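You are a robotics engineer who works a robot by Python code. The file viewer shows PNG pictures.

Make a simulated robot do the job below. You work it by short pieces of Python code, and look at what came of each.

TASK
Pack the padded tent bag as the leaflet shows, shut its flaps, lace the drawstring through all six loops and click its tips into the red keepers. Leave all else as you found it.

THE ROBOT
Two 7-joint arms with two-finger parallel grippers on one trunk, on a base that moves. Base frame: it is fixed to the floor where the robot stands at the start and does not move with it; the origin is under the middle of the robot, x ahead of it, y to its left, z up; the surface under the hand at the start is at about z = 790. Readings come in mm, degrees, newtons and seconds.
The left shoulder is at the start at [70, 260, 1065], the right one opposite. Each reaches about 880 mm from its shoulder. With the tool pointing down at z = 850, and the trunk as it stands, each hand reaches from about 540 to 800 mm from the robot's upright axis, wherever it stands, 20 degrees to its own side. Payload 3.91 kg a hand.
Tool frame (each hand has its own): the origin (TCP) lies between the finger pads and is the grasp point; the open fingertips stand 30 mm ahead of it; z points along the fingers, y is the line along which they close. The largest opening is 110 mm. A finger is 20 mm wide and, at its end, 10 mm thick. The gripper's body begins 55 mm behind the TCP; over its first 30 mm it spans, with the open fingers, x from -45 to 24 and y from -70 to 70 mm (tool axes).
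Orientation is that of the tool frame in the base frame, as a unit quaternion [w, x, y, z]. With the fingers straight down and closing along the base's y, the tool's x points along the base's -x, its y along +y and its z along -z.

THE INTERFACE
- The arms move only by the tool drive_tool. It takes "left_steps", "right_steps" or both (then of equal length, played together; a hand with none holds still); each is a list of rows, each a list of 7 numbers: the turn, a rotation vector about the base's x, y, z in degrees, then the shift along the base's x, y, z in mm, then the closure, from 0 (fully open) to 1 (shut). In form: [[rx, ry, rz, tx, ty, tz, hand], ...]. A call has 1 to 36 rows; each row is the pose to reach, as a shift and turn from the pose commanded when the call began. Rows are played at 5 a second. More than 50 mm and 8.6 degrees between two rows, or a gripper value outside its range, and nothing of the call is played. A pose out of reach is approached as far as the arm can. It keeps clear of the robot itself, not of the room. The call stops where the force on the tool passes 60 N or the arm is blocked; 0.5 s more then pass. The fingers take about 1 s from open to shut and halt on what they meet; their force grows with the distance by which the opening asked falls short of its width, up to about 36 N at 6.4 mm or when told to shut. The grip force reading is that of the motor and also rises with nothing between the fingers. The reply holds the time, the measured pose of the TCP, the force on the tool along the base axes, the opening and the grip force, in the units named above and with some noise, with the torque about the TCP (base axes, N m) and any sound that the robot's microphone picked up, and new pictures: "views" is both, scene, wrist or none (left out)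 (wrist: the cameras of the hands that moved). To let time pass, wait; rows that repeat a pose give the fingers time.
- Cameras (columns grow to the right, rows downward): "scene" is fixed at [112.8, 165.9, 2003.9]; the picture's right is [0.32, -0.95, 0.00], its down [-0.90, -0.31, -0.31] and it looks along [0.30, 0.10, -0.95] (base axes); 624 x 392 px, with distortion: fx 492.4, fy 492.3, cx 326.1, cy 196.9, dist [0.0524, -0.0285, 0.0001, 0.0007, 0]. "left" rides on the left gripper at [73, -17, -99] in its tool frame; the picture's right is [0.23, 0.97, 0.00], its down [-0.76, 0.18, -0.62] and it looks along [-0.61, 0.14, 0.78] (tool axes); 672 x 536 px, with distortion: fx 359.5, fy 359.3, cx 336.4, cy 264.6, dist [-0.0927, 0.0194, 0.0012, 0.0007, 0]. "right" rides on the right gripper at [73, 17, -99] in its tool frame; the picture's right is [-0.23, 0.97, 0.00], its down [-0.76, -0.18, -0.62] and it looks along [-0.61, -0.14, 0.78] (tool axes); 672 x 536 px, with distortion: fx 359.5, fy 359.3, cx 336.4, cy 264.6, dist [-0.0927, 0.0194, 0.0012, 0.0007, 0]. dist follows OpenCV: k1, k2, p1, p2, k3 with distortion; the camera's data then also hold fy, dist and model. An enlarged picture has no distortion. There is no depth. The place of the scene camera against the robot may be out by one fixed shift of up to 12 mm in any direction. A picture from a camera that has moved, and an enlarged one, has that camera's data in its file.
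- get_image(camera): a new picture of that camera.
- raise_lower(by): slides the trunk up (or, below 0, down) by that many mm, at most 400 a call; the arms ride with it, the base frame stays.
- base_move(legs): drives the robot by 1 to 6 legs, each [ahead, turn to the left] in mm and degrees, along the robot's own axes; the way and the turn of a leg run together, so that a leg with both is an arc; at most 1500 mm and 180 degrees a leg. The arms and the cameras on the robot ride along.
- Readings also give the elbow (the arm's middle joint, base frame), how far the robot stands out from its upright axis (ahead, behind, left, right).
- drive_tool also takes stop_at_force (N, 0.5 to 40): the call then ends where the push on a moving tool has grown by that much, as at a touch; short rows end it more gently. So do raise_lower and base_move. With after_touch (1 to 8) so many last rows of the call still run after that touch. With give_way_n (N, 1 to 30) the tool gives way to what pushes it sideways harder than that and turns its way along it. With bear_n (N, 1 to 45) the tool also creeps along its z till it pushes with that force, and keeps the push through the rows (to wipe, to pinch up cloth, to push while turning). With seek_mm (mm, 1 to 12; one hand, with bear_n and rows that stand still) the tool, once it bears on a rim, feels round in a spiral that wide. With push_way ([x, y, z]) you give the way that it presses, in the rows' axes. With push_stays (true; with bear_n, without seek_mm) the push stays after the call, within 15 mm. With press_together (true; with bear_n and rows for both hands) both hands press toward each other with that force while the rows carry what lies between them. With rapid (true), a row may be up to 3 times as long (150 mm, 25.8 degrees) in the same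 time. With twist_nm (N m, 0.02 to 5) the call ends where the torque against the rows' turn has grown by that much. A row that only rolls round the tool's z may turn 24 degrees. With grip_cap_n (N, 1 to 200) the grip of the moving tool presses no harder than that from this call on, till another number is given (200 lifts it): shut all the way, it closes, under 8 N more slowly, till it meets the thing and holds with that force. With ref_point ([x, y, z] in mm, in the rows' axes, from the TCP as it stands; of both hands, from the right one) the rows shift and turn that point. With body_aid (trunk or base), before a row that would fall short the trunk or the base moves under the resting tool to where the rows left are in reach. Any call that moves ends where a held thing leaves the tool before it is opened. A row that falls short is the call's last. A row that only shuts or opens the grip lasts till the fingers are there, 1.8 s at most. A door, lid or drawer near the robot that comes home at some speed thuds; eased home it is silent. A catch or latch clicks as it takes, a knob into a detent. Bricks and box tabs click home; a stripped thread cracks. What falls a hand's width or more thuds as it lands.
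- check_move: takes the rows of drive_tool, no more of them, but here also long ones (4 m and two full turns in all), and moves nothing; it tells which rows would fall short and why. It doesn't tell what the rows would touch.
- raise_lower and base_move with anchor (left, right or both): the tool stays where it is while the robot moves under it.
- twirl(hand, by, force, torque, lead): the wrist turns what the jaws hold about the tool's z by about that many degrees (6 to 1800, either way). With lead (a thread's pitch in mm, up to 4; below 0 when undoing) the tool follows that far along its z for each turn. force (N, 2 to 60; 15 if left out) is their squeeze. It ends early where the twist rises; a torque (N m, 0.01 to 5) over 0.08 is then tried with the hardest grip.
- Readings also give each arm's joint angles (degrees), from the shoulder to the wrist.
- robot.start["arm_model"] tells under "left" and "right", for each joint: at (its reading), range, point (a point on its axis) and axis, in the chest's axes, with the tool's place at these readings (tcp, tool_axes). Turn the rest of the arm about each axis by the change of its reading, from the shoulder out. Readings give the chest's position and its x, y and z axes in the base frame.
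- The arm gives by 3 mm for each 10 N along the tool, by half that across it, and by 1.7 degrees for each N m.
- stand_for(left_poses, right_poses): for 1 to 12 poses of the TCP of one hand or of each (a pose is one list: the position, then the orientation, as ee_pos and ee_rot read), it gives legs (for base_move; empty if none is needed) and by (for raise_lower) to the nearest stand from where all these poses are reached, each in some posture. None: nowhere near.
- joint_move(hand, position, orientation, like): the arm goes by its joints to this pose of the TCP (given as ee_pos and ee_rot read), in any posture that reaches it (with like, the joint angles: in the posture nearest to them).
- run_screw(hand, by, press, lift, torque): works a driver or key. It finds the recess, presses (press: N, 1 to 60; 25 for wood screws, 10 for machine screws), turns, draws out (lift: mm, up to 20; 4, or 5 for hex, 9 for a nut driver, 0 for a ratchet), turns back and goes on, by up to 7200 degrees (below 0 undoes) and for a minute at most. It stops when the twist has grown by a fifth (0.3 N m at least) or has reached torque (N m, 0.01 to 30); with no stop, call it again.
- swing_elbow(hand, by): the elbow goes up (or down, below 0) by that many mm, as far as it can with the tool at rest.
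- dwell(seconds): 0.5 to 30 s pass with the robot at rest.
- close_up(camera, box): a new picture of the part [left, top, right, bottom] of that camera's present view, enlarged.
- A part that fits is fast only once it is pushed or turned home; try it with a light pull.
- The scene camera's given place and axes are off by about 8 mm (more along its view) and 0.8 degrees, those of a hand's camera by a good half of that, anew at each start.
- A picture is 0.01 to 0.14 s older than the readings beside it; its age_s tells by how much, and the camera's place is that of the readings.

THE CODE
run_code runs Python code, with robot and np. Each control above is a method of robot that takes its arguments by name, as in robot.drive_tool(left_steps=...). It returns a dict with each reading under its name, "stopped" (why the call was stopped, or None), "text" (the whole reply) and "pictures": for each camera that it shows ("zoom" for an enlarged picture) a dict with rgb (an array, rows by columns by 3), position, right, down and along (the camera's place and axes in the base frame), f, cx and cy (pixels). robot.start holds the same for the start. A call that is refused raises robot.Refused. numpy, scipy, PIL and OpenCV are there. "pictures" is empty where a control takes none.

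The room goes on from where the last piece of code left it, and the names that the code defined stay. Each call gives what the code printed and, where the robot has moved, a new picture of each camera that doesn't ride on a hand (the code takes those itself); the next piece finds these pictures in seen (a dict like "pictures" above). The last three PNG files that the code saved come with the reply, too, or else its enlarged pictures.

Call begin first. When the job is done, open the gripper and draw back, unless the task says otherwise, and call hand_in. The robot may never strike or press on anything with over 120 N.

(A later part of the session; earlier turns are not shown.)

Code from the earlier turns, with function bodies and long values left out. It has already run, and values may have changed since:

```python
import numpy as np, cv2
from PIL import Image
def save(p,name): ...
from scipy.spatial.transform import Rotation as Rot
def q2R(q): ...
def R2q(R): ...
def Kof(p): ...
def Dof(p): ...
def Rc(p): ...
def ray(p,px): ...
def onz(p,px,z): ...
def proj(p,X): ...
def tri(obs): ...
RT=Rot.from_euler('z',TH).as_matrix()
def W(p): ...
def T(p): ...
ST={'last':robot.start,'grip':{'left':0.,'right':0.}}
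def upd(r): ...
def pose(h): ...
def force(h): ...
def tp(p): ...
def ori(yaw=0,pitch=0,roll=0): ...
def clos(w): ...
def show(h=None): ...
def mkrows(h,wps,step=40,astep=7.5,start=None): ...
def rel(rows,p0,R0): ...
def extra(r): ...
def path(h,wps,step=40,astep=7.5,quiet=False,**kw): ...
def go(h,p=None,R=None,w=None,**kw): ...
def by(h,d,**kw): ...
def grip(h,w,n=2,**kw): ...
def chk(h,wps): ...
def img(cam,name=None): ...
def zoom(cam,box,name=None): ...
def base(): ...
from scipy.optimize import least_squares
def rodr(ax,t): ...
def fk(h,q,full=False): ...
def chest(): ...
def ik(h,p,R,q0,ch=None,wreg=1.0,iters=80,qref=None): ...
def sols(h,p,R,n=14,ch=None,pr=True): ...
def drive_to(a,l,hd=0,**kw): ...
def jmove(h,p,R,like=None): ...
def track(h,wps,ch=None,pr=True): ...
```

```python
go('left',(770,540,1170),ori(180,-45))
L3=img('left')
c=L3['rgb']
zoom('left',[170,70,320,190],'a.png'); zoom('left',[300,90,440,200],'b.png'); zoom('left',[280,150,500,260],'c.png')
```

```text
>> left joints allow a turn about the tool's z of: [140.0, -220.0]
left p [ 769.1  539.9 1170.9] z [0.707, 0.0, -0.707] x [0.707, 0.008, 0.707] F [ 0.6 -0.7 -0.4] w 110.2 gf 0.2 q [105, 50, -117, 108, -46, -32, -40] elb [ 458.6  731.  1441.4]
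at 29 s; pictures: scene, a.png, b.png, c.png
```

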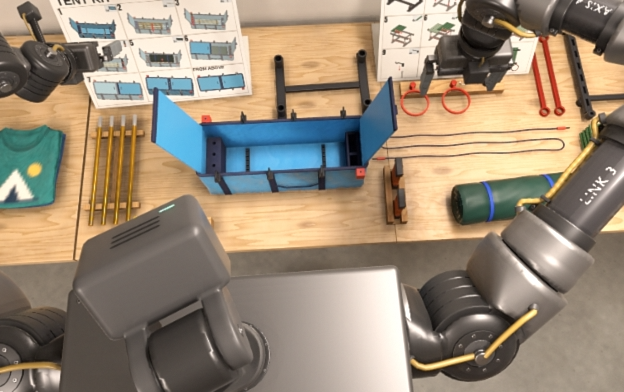

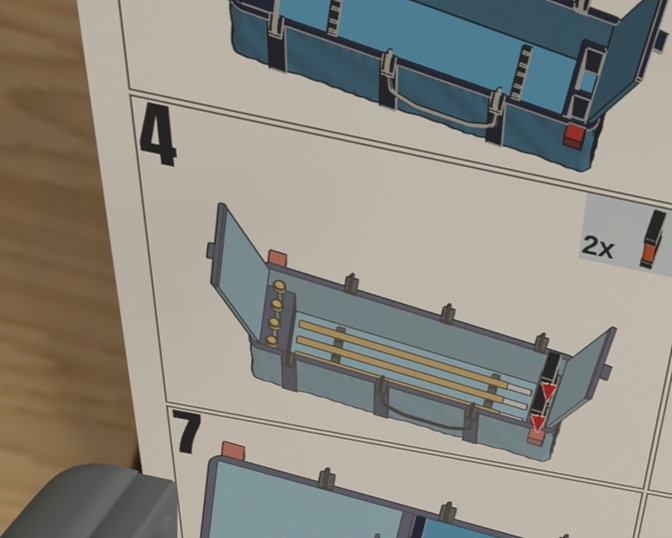

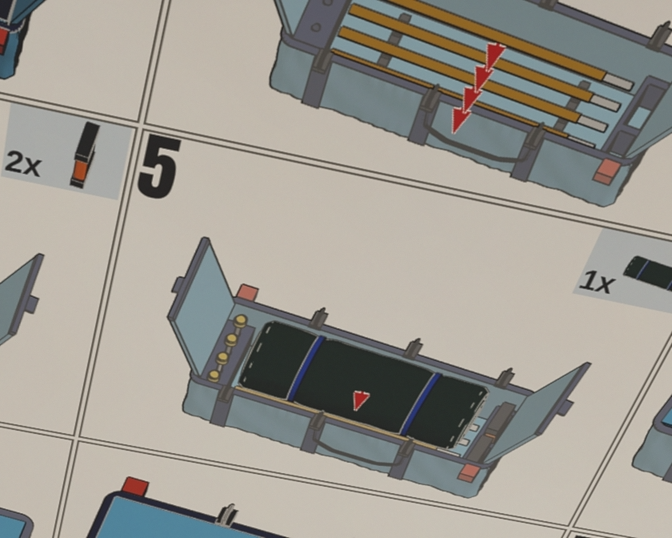

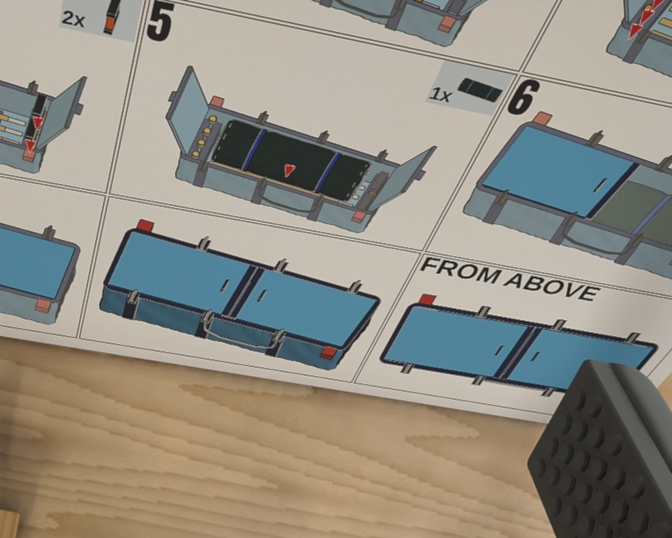

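```python
def camrel(h):
    # nominal camera pose in the tool frame, averaged from pictures
    return CAM[h]
def pic(h,name=None,settle=True):
    if settle: upd(robot.dwell(seconds=0.5))
    p=img(h,name); p['tool']=pose(h); p['hand']=h; return p
CAM={}
for h in ('left','right'):
    p=pic(h); tp_,tR=p['tool']; CAM[h]=(tR.T@(p['position']-tp_), tR.T@Rc(p)); print(CAM[h][0],np.round(CAM[h][1],4).tolist())
def lookpose(h,X,dist,R,px=(336,140)):
    c,Rcm=CAM[h]; d=np.array([(px[0]-336.4)/359.5,(px[1]-264.6)/359.5,1]); d/=np.linalg.norm(d)
    return np.array(X,float)-R@(c+Rcm@d*dist)
views=[((660,620,790),420,ori(180,-20)),((660,620,790),400,ori(140,-15)),((660,620,790),400,ori(95,-20)),((660,620,790),330,ori(95,-45)),((660,620,790),430,ori(220,-15)),((660,620,790),330,ori(180,10))]
for X,d,R in views:
    p=lookpose('left',X,d,R); print(p); s=sols('left',p,R,n=6)
```

```text
[ 75.4 -16.8 -98.7] [[0.2261, -0.7599, -0.6095], [0.9741, 0.1755, 0.1425], [-0.0013, -0.6259, 0.7799]]
[ 73.6  16.9 -98.6] [[-0.2263, -0.7618, -0.607], [0.9741, -0.1763, -0.1419], [0.0011, -0.6234, 0.7819]]
[ 616.8  635.2 1090.2]
    [106, -7, 121, 116, 63, -17, -16] margin 16 elbow [ 566.4  444.4 1470.3]
    [89, 68, -98, 116, -68, -18, -46] margin 16 elbow [ 365.9  802.1 1377.8]
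    [-53, 129, 18, 118, -32, -13, -38] margin 13 elbow [ 409.2  751.4 1508.3]
[ 654.8  642.2 1072.9]
    [103, 0, 123, 96, 67, -1, -45] margin 17 elbow [ 569.4  489.8 1453.4]
    [-59, 132, 18, 101, -25, 11, -82] margin 7 elbow [ 436.7  734.5 1495.7]
[ 669.9  663.9 1070.3]
    [102, 14, 130, 74, 73, 19, -78] margin 11 elbow [ 555.9  573.8 1438. ]
    [-63, 138, 10, 84, -12, 38, -124] margin 3 elbow [ 464.3  712.2 1485. ]
[657.2 747.1 963.1]
    [60, 47, -130, 18, 34, 85, -104] margin 16 elbow [ 427.5  721.3 1229.5]
[ 637.4  621.8 1102.8]
    [-58, 139, 28, 112, -49, -6, 11] margin 8 elbow [ 461.5  699.4 1517.7]
    [104, -18, 117, 111, 55, -7, 40] margin 5 elbow [ 556.9  368.2 1461. ]
[729.  628.3 993.2]
    [85, 6, 123, 41, 71, 28, 40] margin 13 elbow [ 568.5  525.2 1336.5]
at 30 s; pictures: scene
```

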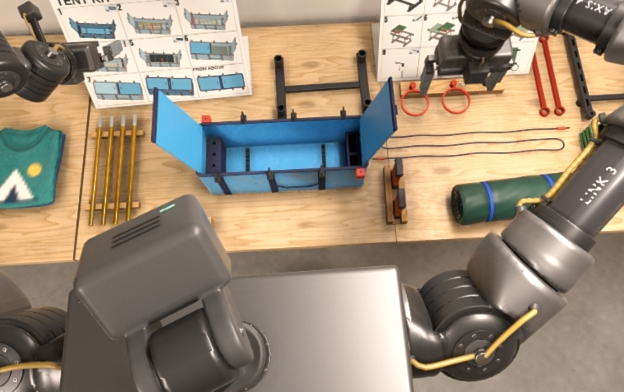

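```python
A=[];B=[];C=[];Rr=[];Q=[];Fs=[]
for i in range(12):
    p=pic('left',settle=False); A.append(p['tool'][0]); B.append(p['position']); Rr.append(np.degrees(Rot.from_matrix(p['tool'][1].T@Rc(p)).as_rotvec())); C.append(p['tool'][1].T@(p['position']-p['tool'][0])); Q.append(np.degrees(Rot.from_matrix(Rc(p)@ori(180,-45).T).as_rotvec())); Fs.append(force('left'))
np.set_printoptions(precision=2)
print(np.std(A,0),np.std(B,0),np.mean(C,0),np.std(C,0),np.std(Rr,0),np.std(Q,0),np.std(Fs,0))
print(np.array(A)[:5],np.array(B)[:5])
np.set_printoptions(precision=1)
print(robot.get_image(camera='left')['text'])
```

```text
[0. 0. 0.] [0. 0. 0.] [ 75.22 -16.66 -98.98] [0. 0. 0.] [0. 0. 0.] [0. 0. 0.] [0. 0. 0.]
[[ 769.01  539.24 1171.  ]
 [ 769.01  539.24 1171.  ]
 [ 769.01  539.24 1171.  ]
 [ 769.01  539.24 1171.  ]
 [ 769.01  539.24 1171.  ]] [[ 752.37  556.59 1294.1 ]
 [ 752.37  556.59 1294.1 ]
 [ 752.37  556.59 1294.1 ]
 [ 752.37  556.59 1294.1 ]
 [ 752.37  556.59 1294.1 ]]
taken
at 30 s; pictures: none, as the robot has not moved
```

```python
A=[];B=[];C=[];Rr=[];Q=[];Fs=[];J=[]
for i in range(10):
    p=pic('left'); A.append(p['tool'][0]); B.append(p['position']); Rr.append(np.degrees(Rot.from_matrix(p['tool'][1].T@Rc(p)).as_rotvec())); C.append(p['tool'][1].T@(p['position']-p['tool'][0])); Q.append(np.degrees(Rot.from_matrix(Rc(p)@ori(180,-45).T).as_rotvec())); Fs.append(force('left')); J.append(ST['last']['left_joint angles'])
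np.set_printoptions(precision=2)
print(np.std(A,0),np.std(B,0),np.mean(C,0),np.std(C,0),np.std(Rr,0),np.std(Q,0),np.std(Fs,0),np.std(J,0))
print(np.array(A)[:5],np.array(B)[:5])
np.set_printoptions(precision=1)
```

```text
[0.03 0.01 0.  ] [0.03 0.01 0.  ] [ 75.21 -16.59 -99.  ] [0.01 0.11 0.03] [0.05 0.03 0.01] [0. 0. 0.] [0.7  0.58 0.34] [0. 0. 0. 0. 0. 0. 0.]
[[ 769.05  539.33 1171.  ]
 [ 768.96  539.37 1171.  ]
 [ 768.96  539.37 1171.  ]
 [ 768.96  539.37 1171.  ]
 [ 768.96  539.37 1171.  ]] [[ 752.41  556.68 1294.1 ]
 [ 752.32  556.72 1294.1 ]
 [ 752.32  556.72 1294.1 ]
 [ 752.32  556.72 1294.1 ]
 [ 752.32  556.72 1294.1 ]]
at 36 s; pictures: scene
```

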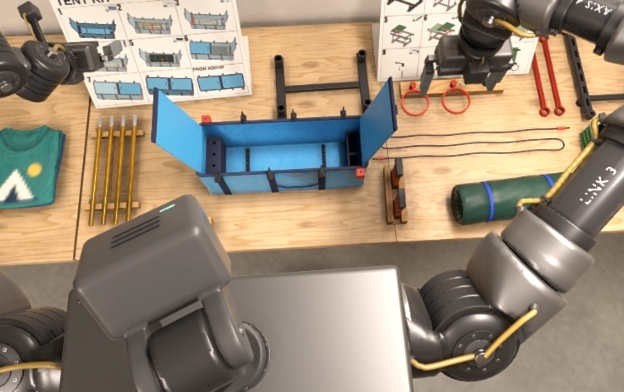

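```python
CAM['left']=(np.array([73.,-17,-99]),CAM['left'][1]); CAM['right']=(np.array([73.,17,-99]),CAM['right'][1])
VL=[]
views=[((660,620,790),430,ori(180,-22)),((660,620,790),400,ori(140,-15)),((660,640,790),400,ori(100,-20)),((660,640,790),320,ori(150,-5)),((660,640,790),330,ori(180,-35)),((660,650,790),430,ori(225,-15)),((660,650,790),430,ori(260,-10))]
for X,d,R in views:
    p=lookpose('left',X,d,R); print(p); track('left',[(p,R)])
```

```text
[ 608.2  635.7 1099.1]
track left maxerr 0.0 minmargin 16 [89, 70, -97, 119, -68, -20, -45] elbow [ 353.2  808.2 1378.4]
[ 656.4  640.6 1073.3]
track left maxerr 0.0 minmargin 19 [88, 63, -98, 96, -65, 0, -97] elbow [ 395.9  785.4 1372.2]
[ 666.2  682.3 1070.8]
track left maxerr 0.0 minmargin 22 [95, 59, -114, 76, -62, 25, -149] elbow [ 416.8  771.7 1392.1]
[675.8 639.4 994.4]
track left maxerr 0.0 minmargin 18 [81, 51, -102, 81, -66, -2, -90] elbow [ 453.3  738.6 1338.6]
[567.2 648.1 983.6]
track left maxerr 0.0 minmargin 24 [38, 78, -74, 119, -25, -40, -77] elbow [ 271.4  825.8 1303.7]
[ 639.1  651.4 1103.1]
track left maxerr 0.0 minmargin 9 [104, 56, -116, 106, -75, -12, 4] elbow [ 430.2  758.8 1426.5]
[ 646.9  666.1 1103.1]
track left maxerr 0.0 minmargin 8 [105, 51, -120, 95, -76, -1, 32] elbow [ 450.5  739.8 1437.2]
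at 36 s; pictures: none, as the robot has not moved
```

```python
def sheet(ps,name,cols=3,sc=0.62):
    ims=[cv2.resize(p['rgb'] if isinstance(p,dict) else p,None,fx=sc,fy=sc,interpolation=cv2.INTER_AREA) for p in ps]
    H=max(i.shape[0] for i in ims); Wd=max(i.shape[1] for i in ims); rows=(len(ims)+cols-1)//cols
    S=np.zeros((rows*H,cols*Wd,3),np.uint8)
    for k,i in enumerate(ims): S[k//cols*H:k//cols*H+i.shape[0],k%cols*Wd:k%cols*Wd+i.shape[1]]=i
    Image.fromarray(S).save(name)
for X,d,R in views:
    p=lookpose('left',X,d,R); go('left',p,R,quiet=True); p=pic('left'); VL.append(p)
    print(p['tool'][0],p['tool'][1].T@(p['position']-p['tool'][0]))
sheet(VL,'a.png')
```

```text
>> left joints allow a turn about the tool's z of: [130.0, -210.0]
[ 608.4  635.8 1097.7] [  74.5  -16.6 -101.7]
   >> left joints allow a turn about the tool's z of: [80.0, -270.0]
[ 656.8  640.1 1074.3] [  74.9  -16.9 -100.5]
   >> left joints allow a turn about the tool's z of: [30.0, -330.0]
[ 664.6  683.3 1072.1] [ 74.8 -19.7 -98.7]
   >> left joints allow a turn about the tool's z of: [90.0, -270.0]
[676.6 638.9 993.4] [  75.2  -17.5 -100.3]
   >> left joints allow a turn about the tool's z of: [100.0, -250.0]
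[567.2 648.4 983.2] [ 75.4 -15.9 -99.8]
   >> left joints allow a turn about the tool's z of: [180.0, -170.0]
[ 640.7  649.9 1103.4] [  73.6  -16.9 -100.3]
   >> left joints allow a turn about the tool's z of: [210.0, -140.0]
[ 646.   668.  1101.5] [  72.4  -16.8 -101.6]
at 51 s; pictures: scene, a.png
```

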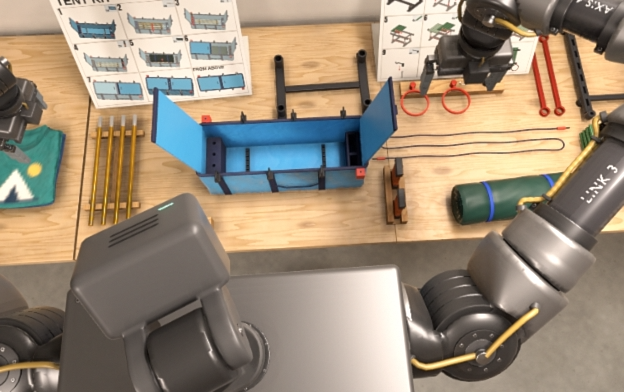

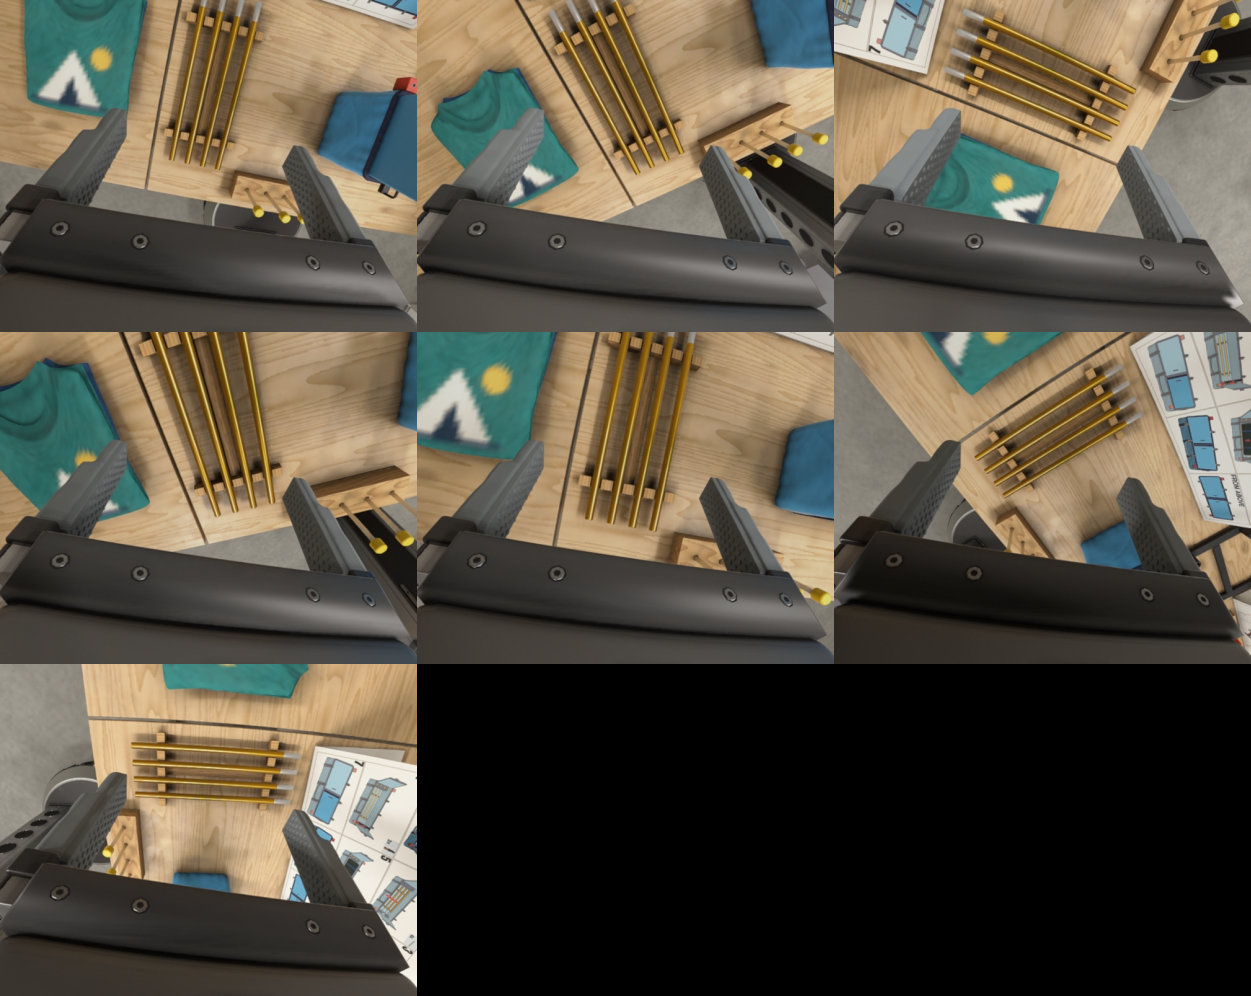

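```python
def ortho(p,a0,a1,l0,l1,z,res=1.0):
    "top view: up = +a, left = +l"
    aa=np.arange(a1,a0,-res); ll=np.arange(l1,l0,-res); Lg,Ag=np.meshgrid(ll,aa)
    X=np.stack([Ag,Lg,np.full_like(Ag,z,dtype=float)],-1).reshape(-1,3).astype(float)
    Xc=(X-np.array(p['position']))@Rc(p); zc=np.where(Xc[:,2]>1,Xc[:,2],np.nan); x=Xc[:,0]/zc; y=Xc[:,1]/zc
    k1,k2,p1,p2,k3=Dof(p); r2=x*x+y*y; s=1+k1*r2+k2*r2*r2
    xd=x*s+2*p1*x*y+p2*(r2+2*x*x); yd=y*s+p1*(r2+2*y*y)+2*p2*x*y
    K=Kof(p); u=np.nan_to_num(K[0,0]*xd+K[0,2],nan=-9).reshape(Ag.shape).astype(np.float32); v=np.nan_to_num(K[1,1]*yd+K[1,2],nan=-9).reshape(Ag.shape).astype(np.float32)
    return cv2.remap(p['rgb'],u,v,cv2.INTER_CUBIC),u,v
def handmask(h):
    m=np.full((536,672),255,np.uint8)
    if h=='left': poly=[(0,290),(60,285),(120,200),(175,165),(215,170),(212,230),(160,325),(490,372),(445,265),(470,225),(500,230),(600,378),(672,440),(672,536),(0,536)]
    else: poly=[(0,370),(40,350),(100,250),(165,200),(192,205),(210,250),(150,345),(530,285),(470,200),(470,132),(515,130),(580,175),(672,255),(672,536),(0,536)]
    cv2.fillPoly(m,[np.array(poly)],0); return m
sift=cv2.SIFT_create(4000,contrastThreshold=0.012)
def feats(p,box,z=790,res=0.6):
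    o,u,v=ortho(p,*box,z,res); m=cv2.remap(handmask(p['hand']),u,v,cv2.INTER_NEAREST); m=cv2.erode(m,np.ones((15,15),np.uint8))
    g=cv2.cvtColor(o,cv2.COLOR_RGB2GRAY); kp,de=sift.detectAndCompute(g,m)
    xy=np.array([k.pt for k in kp],np.float32)
    uu=cv2.remap(u,xy[:,:1],xy[:,1:],cv2.INTER_LINEAR)[:,0]; vv=cv2.remap(v,xy[:,:1],xy[:,1:],cv2.INTER_LINEAR)[:,0]
    return np.c_[uu,vv],de
def normpts(p,px):
    return cv2.undistortPointsIter(np.array(px,float).reshape(-1,1,2),Kof(p),Dof(p),None,None,(3,50,1e-9))[:,0]
def matches(V,box):
    F=[feats(p,box) for p in V]; M=[]; bf=cv2.BFMatcher()
    for i in range(len(V)):
        for j in range(i+1,len(V)):
            mm=[a for a,b in bf.knnMatch(F[i][1],F[j][1],k=2) if a.distance<0.72*b.distance]
            if len(mm)<5: continue
            pi=F[i][0][[m.queryIdx for m in mm]]; pj=F[j][0][[m.trainIdx for m in mm]]
            ni=np.c_[normpts(V[i],pi),np.ones(len(pi))]; nj=np.c_[normpts(V[j],pj),np.ones(len(pj))]
            Xi=np.array([onz(V[i],x,790) for x in pi]); Xj=np.array([onz(V[j],x,790) for x in pj]); d=(Xi-Xj)[:,:2]
            ok=np.linalg.norm(d,axis=1)<25
            if ok.sum()<6: continue
            Hh,inl=cv2.findHomography(Xi[ok,:2],Xj[ok,:2],cv2.RANSAC,1.0)
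            if Hh is None: continue
            idx=np.where(ok)[0][inl[:,0]>0]
            if len(idx)>=8: M.append((i,j,ni[idx],nj[idx]))
    return M
ML=matches(VL,(440,900,330,950)); print([(i,j,len(a)) for i,j,a,b in ML])
def campose(p,x,mode):
    if mode=='cam': o,R=np.array(p['position']),Rc(p)
    else: 
        c,Rm=CAM[p['hand']]; o=p['tool'][0]+p['tool'][1]@c; R=Rc(p)
    return o+R@x[:3], R@Rot.from_rotvec(np.radians(x[3:6])).as_matrix()
def resid(x,V,M,mode):
    P=[campose(p,x,mode) for p in V]; out=[]
    for i,j,ni,nj in M:
        di=ni@P[i][1].T; dj=nj@P[j][1].T
        Xi=P[i][0]+di*((x[6]-P[i][0][2])/di[:,2:]); Xj=P[j][0]+dj*((x[6]-P[j][0][2])/dj[:,2:])
        out.append(((Xi-Xj)[:,:2]/np.sqrt(len(ni)/20)).ravel())
    return np.concatenate(out)
np.set_printoptions(precision=2)
for mode in ('cam','tool'):
    x0=np.r_[np.zeros(6),790]; s=least_squares(resid,x0,args=(VL,ML,mode),loss='soft_l1')
    print(mode,'before',np.std(resid(x0,VL,ML,mode)),'after',np.std(s.fun),s.x)
```

```text
[(0, 1, 158), (0, 2, 172), (0, 3, 94), (0, 4, 260), (0, 5, 215), (0, 6, 174), (1, 2, 260), (1, 3, 176), (1, 4, 101), (1, 5, 125), (1, 6, 99), (2, 3, 106), (2, 4, 71), (2, 5, 139), (2, 6, 93), (3, 4, 92), (3, 5, 82), (3, 6, 52), (4, 5, 131), (4, 6, 111), (5, 6, 209)]
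cam before 2.0477905582016254 after 0.45979441847307273 [ -0.06  -4.89  -7.34  -0.14  -0.56   0.79 791.4 ]
tool before 2.2367617559198707 after 0.4510832406101981 [  0.25  -6.06  -3.34  -0.07  -0.23  -0.94 789.58]
at 51 s; pictures: none, as the robot has not moved
```

```python
def resid2(x,V,M,mode,sp=1.0,sr=0.1,raw=False):
    n=len(V); P=[]
    for k,p in enumerate(V):
        o,R=campose(p,x,mode); e=x[7+6*k:13+6*k]; P.append((o+e[:3],Rot.from_rotvec(np.radians(e[3:])).as_matrix()@R))
    out=[]
    for i,j,ni,nj in M:
        di=ni@P[i][1].T; dj=nj@P[j][1].T
        Xi=P[i][0]+di*((x[6]-P[i][0][2])/di[:,2:]); Xj=P[j][0]+dj*((x[6]-P[j][0][2])/dj[:,2:])
        out.append(((Xi-Xj)[:,:2]).ravel()/(1 if raw else 0.3*np.sqrt(len(ni)/30)))
    if raw: return out
    E=x[7:].reshape(n,6)
    return np.concatenate(out+[E[:,:3].ravel()/sp,E[:,3:].ravel()/sr,x[:3]/4,x[3:6]/0.4])
for mode in ('cam','tool'):
    x0=np.r_[np.zeros(6),790,np.zeros(6*len(VL))]; s=least_squares(resid2,x0,args=(VL,ML,mode),loss='soft_l1')
    print(mode,s.x[:7],'cost',s.cost); print(s.x[7:].reshape(-1,6)); print([round(float(np.std(o)),2) for o in resid2(s.x,VL,ML,mode,raw=True)])
print([ (p['position']-p['tool'][0]-p['tool'][1]@CAM['left'][0]).round(1).tolist() for p in VL])
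```

```text
cam [ -4.22 -73.92 240.55   0.06  -0.24  -0.04 843.12] cost 377.9767361918112
[[  6.38  13.88 -19.96   0.02  -0.02   0.02]
 [ -7.93  15.18   0.1    0.08   0.01   0.07]
 [-13.15  -5.37   2.01  -0.04   0.02  -0.13]
 [  0.49  -0.1   59.78  -0.03   0.    -0.  ]
 [  0.29   6.1   57.     0.02  -0.03  -0.02]
 [  1.01  -2.27 -21.32  -0.02  -0.04   0.02]
 [ -0.47  -5.81 -20.48  -0.04   0.05   0.01]]
[0.08, 0.09, 0.08, 0.08, 0.08, 0.09, 0.1, 0.08, 0.07, 0.08, 0.08, 0.09, 0.09, 0.15, 0.08, 0.07, 0.08, 0.07, 0.08, 0.08, 0.12]
tool [ -5.38 -74.6  240.53   0.06  -0.24  -0.04 841.37] cost 373.0093115816378
[[  5.31  13.66 -18.59   0.02  -0.02   0.02]
 [ -9.06  14.97   0.43   0.08   0.01   0.07]
 [-12.58  -4.97   0.76  -0.04   0.02  -0.13]
 [  0.53  -0.13  59.77  -0.03   0.    -0.  ]
 [  0.32   5.23  57.39   0.02  -0.03  -0.02]
 [  0.78  -1.84 -21.48  -0.02  -0.04   0.02]
 [ -0.41  -5.97 -19.59  -0.04   0.05   0.01]]
[0.08, 0.09, 0.08, 0.08, 0.08, 0.09, 0.1, 0.08, 0.07, 0.08, 0.08, 0.08, 0.09, 0.15, 0.08, 0.07, 0.08, 0.07, 0.08, 0.08, 0.12]
[[0.4, -0.5, 3.0], [1.0, -1.0, 1.9], [3.0, -1.2, 0.4], [2.0, -0.6, 1.5], [1.5, -1.1, 2.1], [0.2, 0.1, 1.4], [-0.0, -1.1, 2.5]]
at 51 s; pictures: none, as the robot has not moved
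```

```python
def resid2(x,V,M,mode,sp=1.0,sr=0.1,raw=False):
    n=len(V); P=[]
    for k,p in enumerate(V):
        o,R=campose(p,x,mode); e=x[7+6*k:13+6*k]; P.append((o+e[:3],Rot.from_rotvec(np.radians(e[3:])).as_matrix()@R))
    out=[]
    for i,j,ni,nj in M:
        di=ni@P[i][1].T
        Xi=P[i][0]+di*((x[6]-P[i][0][2])/di[:,2:]); c=(Xi-P[j][0])@P[j][1]
        e=((c[:,:2]/c[:,2:]-nj[:,:2])*359.5).ravel()
        if not raw: e=np.sign(e)*np.sqrt(2*(np.sqrt(1+(e/0.4)**2)-1))/np.sqrt(len(ni)/40)
        out.append(e)
    if raw: return out
    E=x[7:].reshape(n,6)
    return np.concatenate(out+[E[:,:3].ravel()/sp,E[:,3:].ravel()/sr,x[:3]/4,x[3:6]/0.4])
for mode in ('cam','tool'):
    x0=np.r_[np.zeros(6),790,np.zeros(6*len(VL))]; s=least_squares(resid2,x0,args=(VL,ML,mode))
    print(mode,s.x[:7],'cost',s.cost); print(s.x[7:].reshape(-1,6)); print([round(float(np.std(o)),2) for o in resid2(s.x,VL,ML,mode,raw=True)])
```

```text
cam [ -0.52  -5.1   -1.34   0.08  -0.19  -0.14 791.82] cost 456.3372951966695
[[ 0.19  0.64 -0.01  0.01 -0.03  0.03]
 [ 0.1   0.52 -0.18  0.11 -0.02  0.08]
 [-0.32 -0.8   0.29 -0.07  0.03 -0.13]
 [-0.39 -0.35 -0.4  -0.05 -0.01  0.01]
 [-0.33  0.29 -0.    0.04 -0.05 -0.02]
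 [ 0.66  0.5  -0.06 -0.05 -0.06  0.04]
 [ 0.08 -0.79  0.35 -0.11  0.07  0.01]]
[0.33, 0.38, 0.43, 0.33, 0.27, 0.29, 0.41, 0.4, 0.33, 0.32, 0.3, 0.4, 0.42, 0.5, 0.31, 0.3, 0.3, 0.25, 0.28, 0.26, 0.36]
tool [ -1.57  -5.73  -0.57   0.08  -0.2   -0.11 790.39] cost 458.79834455485644
[[-0.43  0.68  1.02  0.   -0.02  0.03]
 [-0.67  0.35 -0.13  0.11 -0.01  0.08]
 [ 0.38 -0.65 -1.18 -0.06  0.02 -0.13]
 [-0.1  -0.35 -0.44 -0.04 -0.01  0.01]
 [ 0.1  -0.34  0.44  0.03 -0.05 -0.02]
 [ 0.57  1.08 -0.56 -0.04 -0.07  0.03]
 [ 0.15 -0.78  0.86 -0.11  0.07  0.01]]
[0.33, 0.38, 0.43, 0.33, 0.27, 0.29, 0.42, 0.4, 0.33, 0.32, 0.3, 0.4, 0.42, 0.5, 0.31, 0.3, 0.3, 0.25, 0.28, 0.26, 0.35]
at 51 s; pictures: none, as the robot has not moved
```

```python
XL=np.array([-0.5,-5.1,-1.3,0.08,-0.19,-0.14])
def fkpose(h):
    c,Rch=chest(); p,R=fk(h,ST['last'][h+'_joint angles']); return c+Rch@p
def camtcp(p):
    c,Rm=CAM[p['hand']]; return p['position']-p['tool'][1]@c
for i in range(8):
    d=[0,0,10*(-1)**i]
    upd(robot.drive_tool(left_steps=[[0,0,0]+list(map(float,W(d)))+[0]]*2)); p=pic('left')
    print(p['tool'][0],camtcp(p),fkpose('left'),chest()[0])
```

```text
[ 645.61  667.33 1111.7 ] [ 644.94  667.16 1114.1 ] [ 645.64  666.46 1113.59] [ 126.67  201.32 1390.1 ]
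[ 645.42  666.33 1102.9 ] [ 645.78  666.48 1103.75] [ 645.58  666.63 1103.54] [ 126.94  201.43 1390.1 ]
[ 645.93  666.01 1112.1 ] [ 646.75  667.61 1114.3 ] [ 646.    665.67 1113.69] [ 126.71  201.41 1390.1 ]
[ 646.05  666.28 1102.5 ] [ 647.68  666.89 1104.75] [ 645.51  666.33 1103.28] [ 126.84  201.47 1390.1 ]
[ 645.16  666.76 1111.5 ] [ 646.15  667.63 1114.95] [ 645.58  666.11 1113.39] [ 126.71  201.41 1390.1 ]
[ 645.73  665.77 1103.  ] [ 646.48  666.42 1105.5 ] [ 645.84  666.19 1102.72] [ 126.98  202.06 1384.5 ]
[ 646.45  665.69 1112.9 ] [ 645.52  666.37 1114.15] [ 645.76  666.8  1112.4 ] [ 126.89  202.1  1384.5 ]
[ 645.42  666.87 1101.7 ] [ 645.47  667.04 1103.05] [ 645.98  667.05 1102.46] [ 127.02  202.15 1384.5 ]
at 61 s; pictures: scene
```

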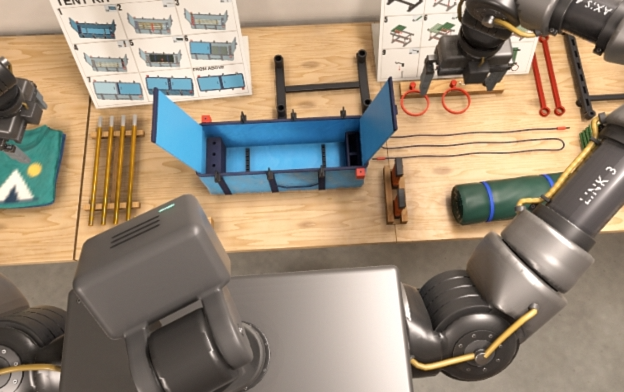

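```python
def meas(h):
    r=ST['last']; return T(r[h+'_ee_pos']), RT.T@q2R(r[h+'_ee_rot'])
CMD={h:meas(h) for h in ('left','right')}
def pose(h): return CMD[h][0].copy(),CMD[h][1].copy()
def resync(hs=('left','right')):
    for h in hs: CMD[h]=meas(h)
def fuse(h,p,R,r,k=0.3):
    pm,Rm=meas(h); F=np.linalg.norm(r[h+'_ft_force'])
    if r['stopped'] or np.linalg.norm(pm-p)>(3 if F<4 else 3+0.4*F): CMD[h]=(pm,Rm); return
    if F<4:
        p=p+k*(pm-p); R=Rot.from_rotvec(k*Rot.from_matrix(Rm@R.T).as_rotvec()).as_matrix()@R
    CMD[h]=(p,R)
def extra(r):
    keep=[l for l in r['text'].split('\n') if not l.startswith(('left_','right_','time_s','trunk travel','robot x','stands out','chest ')) and 'joints allow a turn' not in l]
    s=' | '.join(k for k in keep if k.strip())
    if s: print('   >>',s)
def show(h=None):
    r=ST['last']
    for k in ([h] if h else ['left','right']):
        p,R=meas(k)
        print(k,'p',p.round(1),'z',np.round(R[:,2],2).tolist(),'x',np.round(R[:,0],2).tolist(),'F',force(k).round(1),'w',r[k+'_width'],'gf',r[k+'_grip_force'],'q',np.round(r[k+'_joint angles']).astype(int).tolist())
def path(h,wps,step=40,astep=7.5,quiet=False,**kw):
    rows=mkrows(h,wps,step,astep); p0,R0=pose(h)
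    while rows:
        ch,rows=rows[:36],rows[36:]
        r=upd(robot.drive_tool(**{h+'_steps':rel(ch,p0,R0)},**kw)); ST['grip'][h]=ch[-1][2]
        p0,R0=ch[-1][0],ch[-1][1]
        extra(r)
        if r['stopped']: print('STOPPED',r['stopped']); break
        if 'out of reach' in r['text']: break
    fuse(h,p0,R0,r)
    if not quiet: show(h)
    return r
_jm=jmove
def jmove(h,p,R,like=None):
    r=_jm(h,p,R,like); resync([h]); return r
def trunk(z,**kw):
    r=upd(robot.raise_lower(by=float(z-chest()[0][2]),**kw)); extra(r); resync(); base(); return r
XC={'left':np.array([-1.3,-5.6,-0.8,0.08,-0.2,-0.11]),'right':np.zeros(6)}
def fixcam(p,h,tool):
    x=XC[h]; c,Rm=CAM[h]; R=Rc(p); q=dict(p); q['raw']=dict(p)
    q['position']=tool[0]+tool[1]@c+R@x[:3]; R2=R@Rot.from_rotvec(np.radians(x[3:6])).as_matrix()
    q['right'],q['down'],q['along']=R2.T; q['tool']=tool; q['hand']=h; q['raw']['tool']=tool; q['raw']['hand']=h
    return q
def toolnow(h):
    return pose(h) if np.linalg.norm(force(h))<4 else meas(h)
def pic(h,name=None,settle=True):
    if settle: upd(robot.dwell(seconds=0.5))
    return fixcam(img(h,name),h,toolnow(h))
def zm(h,box,name=None):
    return fixcam(zoom(h,box,name),h,toolnow(h))
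def zat(h,p,X,half=56,name=None):
    u,v=proj(p,X)[0]; hv=half*0.8
    u=np.clip(u,half,672-half); v=np.clip(v,hv,536-hv)
    return zm(h,[u-half,v-hv,u+half,v+hv],name)
go('left',(600,620,1150),ori(180,-10))
views=[((640,-220,790),430,ori(180,-22)),((640,-250,790),400,ori(220,-15)),((640,-250,790),400,ori(260,-20)),((640,-250,790),300,ori(210,-5)),((640,-250,790),300,ori(180,-38)),((640,-250,790),430,ori(135,-15)),((640,-250,790),430,ori(100,-10)),((640,-250,790),260,ori(250,-10))]
for X,d,R in views:
    p=lookpose('right',X,d,R); print(p); track('right',[(p,R)])
```

```text
left p [ 600.8  620.2 1151.9] z [0.18, 0.0, -0.98] x [0.98, -0.0, 0.18] F [ 0.7 -0.1  0.1] w 110.2 gf 0.1 q [118, 60, -124, 117, -70, -1, -36]
[ 586.63 -236.26 1098.97]
track right maxerr 0.0 minmargin 9 [91, 73, -99, 123, -67, -21, -44] elbow [ 335.77 -411.99 1382.48]
[ 635.64 -271.85 1073.33]
track right maxerr 0.0 minmargin 9 [88, 68, -99, 96, -65, 1, -102] elbow [ 367.28 -397.69 1375.84]
[ 646.43 -293.79 1070.74]
track right maxerr 0.0 minmargin 8 [95, 62, -113, 78, -63, 24, -151] elbow [ 397.67 -380.64 1392.13]
[ 650.06 -251.35  975.29]
track right maxerr 0.0 minmargin 9 [78, 55, -101, 84, -64, -5, -92] elbow [ 431.71 -351.04 1328.44]
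[ 545.83 -256.2   949.77]
track right maxerr 0.0 minmargin 9 [31, 78, -80, 117, -4, -38, -90] elbow [ 256.45 -423.17 1297.34]
[ 617.67 -250.66 1103.17]
track right maxerr 0.0 minmargin 8 [104, 58, -116, 111, -76, -13, 6] elbow [ 416.4  -365.43 1427.11]
[ 626.08 -264.67 1103.31]
track right maxerr 0.0 minmargin 7 [106, 54, -120, 100, -77, -2, 35] elbow [ 436.62 -348.03 1438.27]
[ 638.01 -264.55  935.89]
track right maxerr 0.0 minmargin 9 [73, 56, -103, 77, -55, 4, -138] elbow [ 421.21 -355.53 1311.79]
at 64 s; pictures: scene
```

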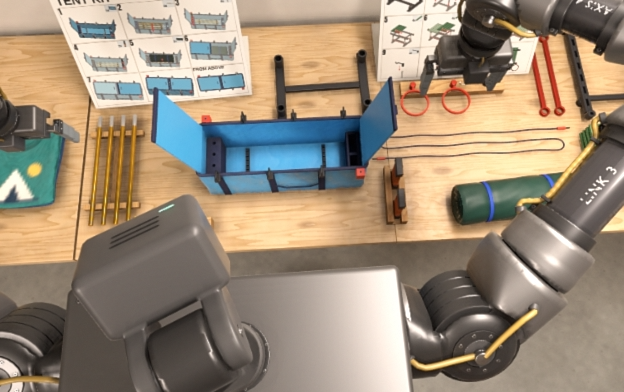

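```python
VR=[]
for k,(X,d,R) in enumerate(views):
    if k==7: go('right',(630,-270,1050),ori(180,-10),quiet=True)
    p=lookpose('right',X,d,R); go('right',p,R,quiet=True); p=pic('right'); VR.append(p)
    print(p['tool'][0],meas('right')[0],camtcp(p['raw']))
sheet(VR,'a.png')
VRr=[p['raw'] for p in VR]
MR=matches(VRr,(440,900,-560,50)); print([(i,j,len(a)) for i,j,a,b in MR])
for mode in ('cam','tool'):
    x0=np.r_[np.zeros(6),790,np.zeros(6*len(VR))]; s=least_squares(resid2,x0,args=(VRr,MR,mode,0.7))
    print(mode,s.x[:7],'cost',s.cost); print(s.x[7:].reshape(-1,6)); print([round(float(np.std(o)),2) for o in resid2(s.x,VRr,MR,mode,raw=True)])
```

```text
[ 586.59 -235.96 1099.43] [ 586.29 -236.03 1099.9 ] [ 586.79 -235.27 1098.68]
[ 635.44 -272.22 1073.05] [ 634.71 -272.86 1072.6 ] [ 636.89 -270.96 1073.54]
[ 646.74 -293.89 1071.12] [ 647.6  -294.07 1072.1 ] [ 647.28 -292.94 1071.5 ]
[ 649.93 -251.37  975.23] [ 649.35 -251.53  975.5 ] [ 648.08 -250.72  974.53]
[ 545.69 -256.16  949.9 ] [ 545.62 -256.25  949.9 ] [ 545.81 -255.98  949.23]
[ 617.62 -250.49 1103.12] [ 617.64 -250.25 1102.5 ] [ 616.8  -250.22 1103.49]
[ 626.5  -265.07 1103.16] [ 627.58 -266.02 1102.6 ] [ 626.23 -265.14 1102.89]
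[ 637.91 -264.81  935.98] [ 637.54 -265.48  936.1 ] [ 636.68 -265.76  936.5 ]
[(0, 1, 43), (0, 2, 22), (0, 3, 15), (0, 4, 94), (0, 5, 75), (0, 6, 52), (0, 7, 19), (1, 2, 68), (1, 3, 63), (1, 4, 21), (1, 5, 25), (1, 6, 39), (1, 7, 33), (2, 3, 19), (2, 4, 20), (2, 5, 33), (2, 6, 30), (2, 7, 31), (3, 5, 8), (3, 6, 15), (3, 7, 29), (4, 5, 40), (4, 6, 35), (4, 7, 12), (5, 6, 82), (5, 7, 11), (6, 7, 19)]
cam [  2.59   5.14   8.42  -0.38   0.11   0.37 793.21] cost 822.5333368254452
[[-0.19 -0.71  0.61  0.07  0.   -0.06]
 [-0.61 -0.71 -0.01 -0.09  0.25 -0.09]
 [-0.91  0.29  0.02  0.02 -0.01  0.04]
 [ 0.48  0.04 -0.51 -0.01  0.06 -0.02]
 [ 0.57 -0.52  0.29 -0.02 -0.05  0.  ]
 [ 0.25  0.57  0.05 -0.1   0.03  0.03]
 [ 0.1   0.73  0.02 -0.05  0.07  0.01]
 [ 0.3   0.31 -0.47  0.11 -0.04  0.07]]
[0.42, 0.39, 0.4, 0.36, 0.25, 0.28, 0.42, 0.42, 0.45, 0.33, 0.23, 0.27, 0.57, 0.43, 0.51, 0.36, 0.84, 0.55, 0.62, 0.41, 0.48, 0.27, 0.3, 0.3, 0.32, 0.39, 0.55]
tool [  2.77   4.08  10.91  -0.36   0.07   0.44 791.32] cost 823.2429903249981
[[ 0.06 -0.42 -0.17  0.07 -0.01 -0.07]
 [ 0.81 -0.04  0.56 -0.06  0.19 -0.09]
 [-0.31  0.5   0.44  0.04 -0.05  0.03]
 [-0.54  0.42 -0.98  0.01  0.09 -0.03]
 [ 0.31 -0.55 -0.32 -0.04 -0.04  0.  ]
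 [-0.14  0.45  0.37 -0.08  0.04  0.03]
 [ 0.13  0.31 -0.22 -0.04  0.05  0.01]
 [-0.33 -0.67  0.31  0.08 -0.02  0.07]]
[0.43, 0.39, 0.4, 0.36, 0.25, 0.28, 0.42, 0.42, 0.44, 0.33, 0.24, 0.26, 0.56, 0.43, 0.51, 0.36, 0.84, 0.55, 0.63, 0.41, 0.48, 0.27, 0.3, 0.3, 0.31, 0.4, 0.55]
at 85 s; pictures: scene, a.png
```

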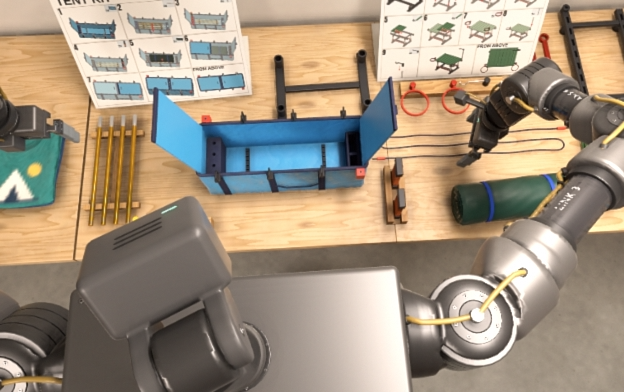

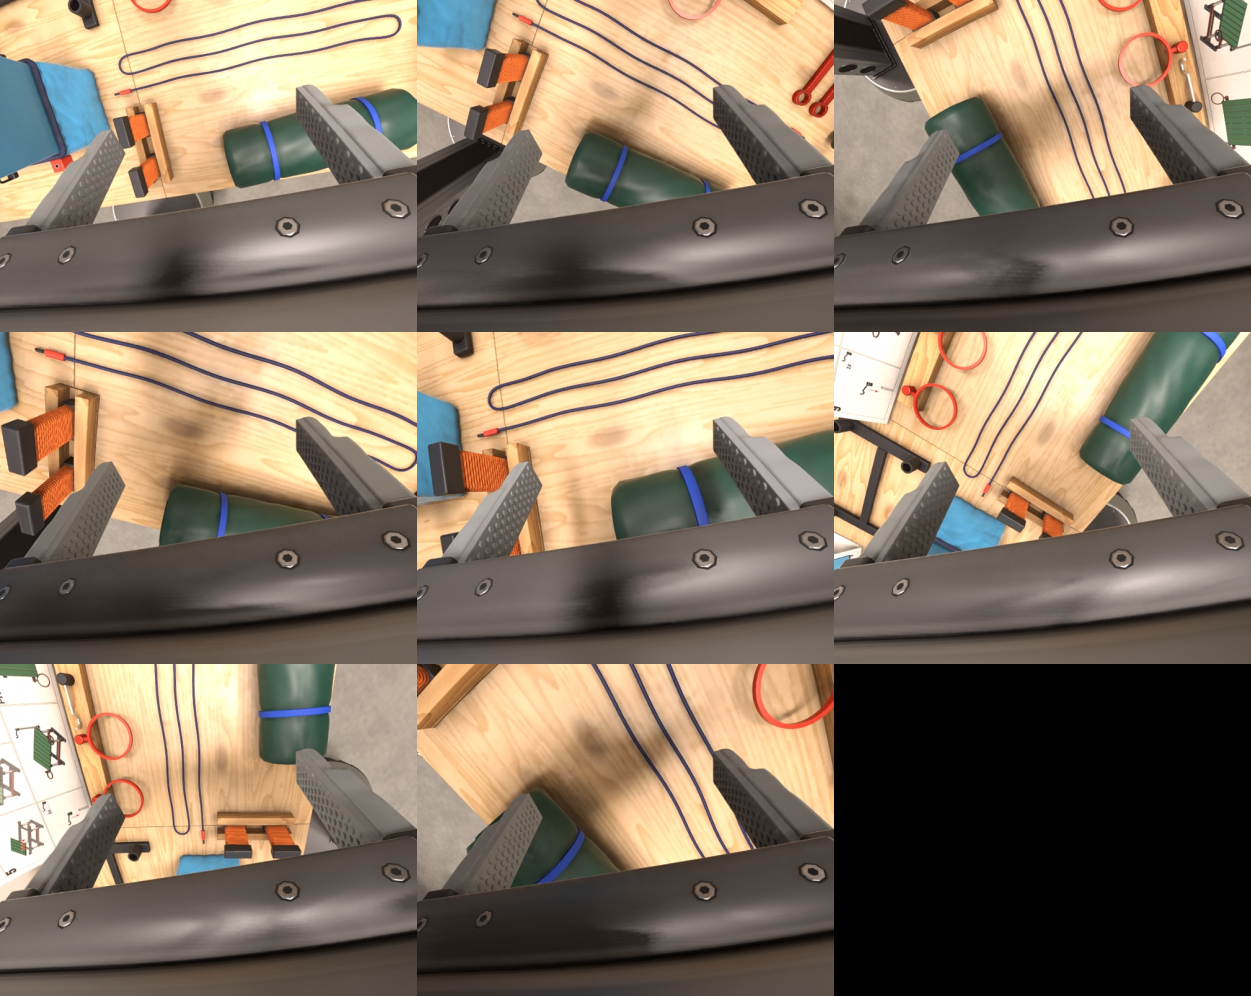

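```python
XC['right']=np.array([2.7,4.2,10.3,-0.36,0.08,0.43])
def overlay(p,pts,name=None,col=(255,0,255),lines=(),im=None,r=3):
    im=p['rgb'].copy() if im is None else im
    uv=proj(p,pts)
    for u,v in uv:
        if abs(u)<5000 and abs(v)<5000: cv2.circle(im,(int(round(u)),int(round(v))),r,col,1,cv2.LINE_AA)
    for i,j in lines: cv2.line(im,tuple(np.round(uv[i]).astype(int)),tuple(np.round(uv[j]).astype(int)),col,1,cv2.LINE_AA)
    if name: Image.fromarray(im).save(name)
    return im
def tl(h,pts,tool=None):
    p,R=toolnow(h) if tool is None else tool; return np.array(pts,float)@R.T+p
go('right',(630,-270,1100),ori(180,-10),quiet=True)
ims=[]
for h in ('left','right'):
    for w in (60,0):
        grip(h,w,n=6); p=pic(h); ww=ST['last'][h+'_width']/2
        pts=[(sx*10,sy*ww,z) for sy in(-1,1) for sx,z in((1,0),(1,30),(-1,30),(-1,0))]
        z=zat(h,p,tl(h,[(0,0,15)])[0],half=110 if w else 56)
        ims.append(overlay(z,tl(h,pts),lines=[(0,1),(1,2),(2,3),(4,5),(5,6),(6,7)]))
sheet(ims,'a.png',cols=2,sc=1)
```

```text
left w 59.8 gf 0.0 F [0.51 0.44 0.4 ]
left w 0.0 gf 25.1 F [-0.63  0.58  0.  ]
right w 60.4 gf 0.1 F [-0.28 -0.42 -0.6 ]
right w 0.1 gf 27.4 F [ 0.32 -0.02  0.5 ]
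at 98 s; pictures: scene, a.png
```

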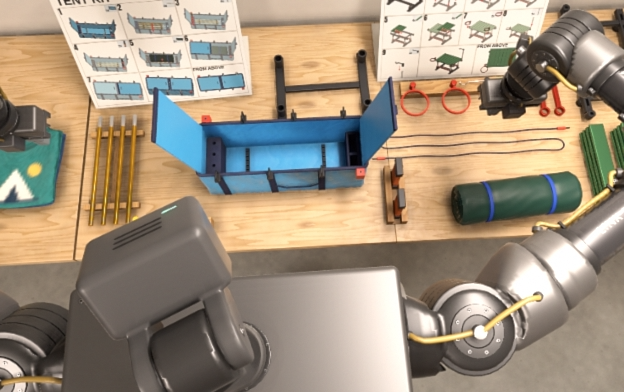

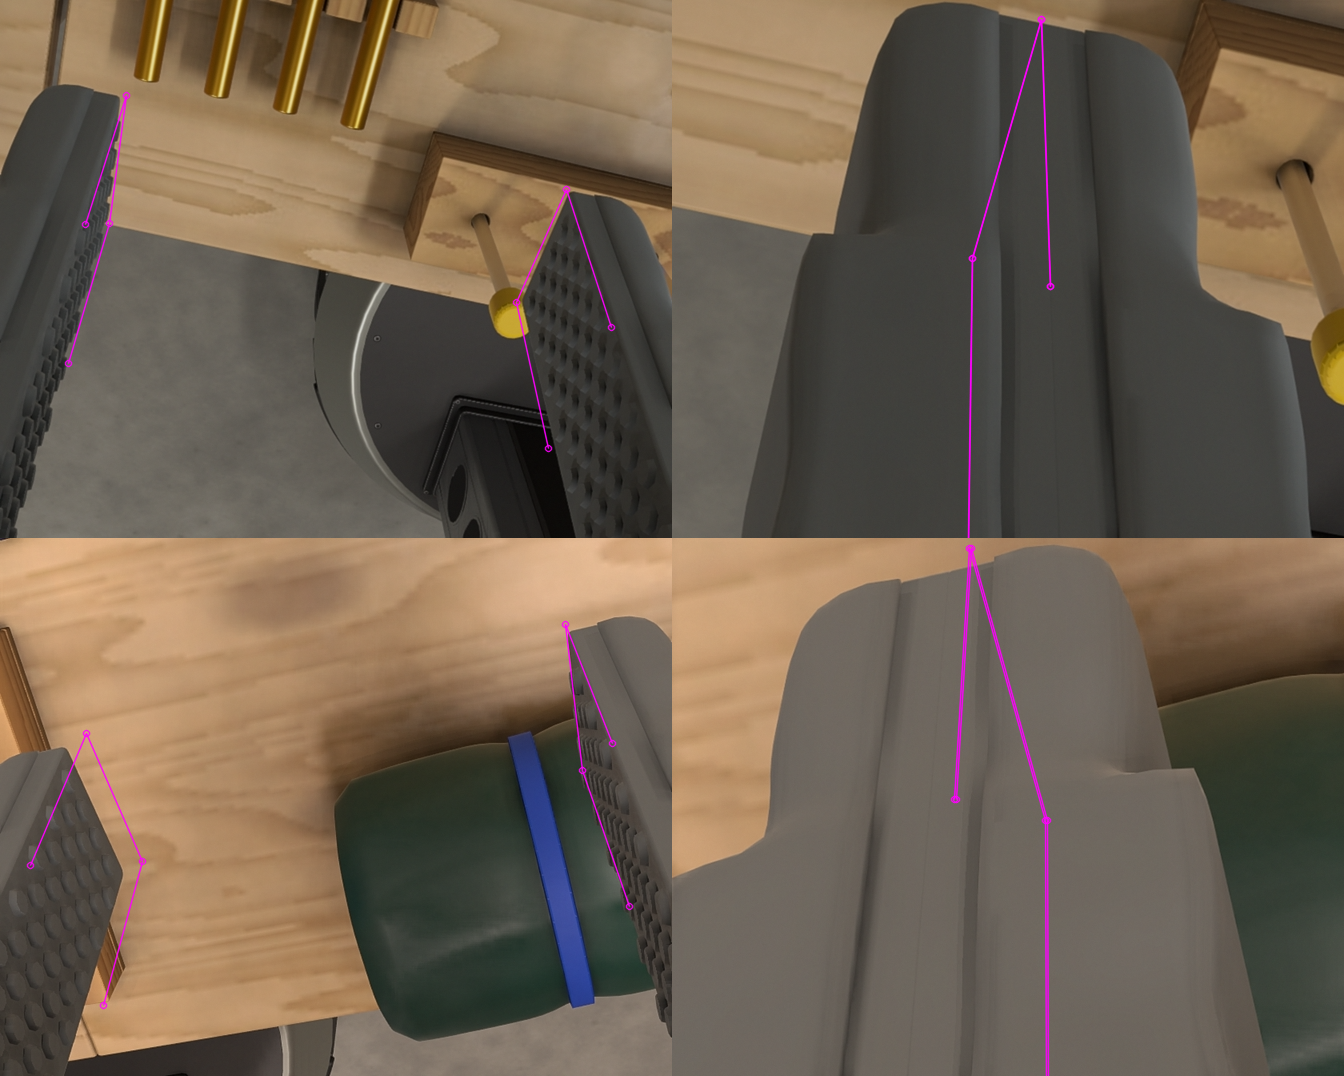

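```python
FZ={}
for h in ('left','right'):
    ims=[]
    for w in (110,50):
        grip(h,w,n=7); p=pic(h); ww=ST['last'][h+'_width']/2
        for sy in (-1,1):
            z=zat(h,p,tl(h,[(0,sy*ww,27)])[0],half=56); FZ[h,w,sy]=(z,ww)
            im=cv2.convertScaleAbs(z['rgb'],alpha=1.5 if h=='left' else 1.1)
            ims.append(overlay(z,tl(h,[(10,sy*ww,30),(-10,sy*ww,30)]),im=im))
            print(h,w,sy,proj(z,tl(h,[(10,sy*ww,30),(-10,sy*ww,30)])).round(0).tolist())
    sheet(ims,h+'.png',cols=2,sc=1)
```

```text
left w 109.8 gf 0.1 F [ 0.49 -1.18  0.2 ]
left 110 -1 [[360.0, 122.0], [358.0, 375.0]]
left 110 1 [[381.0, 138.0], [262.0, 347.0]]
left w 50.0 gf 0.0 F [-0.65 -0.27 -0.2 ]
left 50 -1 [[368.0, 122.0], [330.0, 369.0]]
left 50 1 [[373.0, 128.0], [281.0, 354.0]]
right w 109.9 gf 0.1 F [ 0.31  1.28 -0.2 ]
right 110 -1 [[289.0, 129.0], [421.0, 363.0]]
right 110 1 [[315.0, 103.0], [313.0, 394.0]]
right w 50.5 gf 0.1 F [ 0.69 -0.17  0.2 ]
right 50 -1 [[293.0, 117.0], [398.0, 372.0]]
right 50 1 [[303.0, 106.0], [344.0, 388.0]]
at 110 s; pictures: scene, left.png, right.png
```

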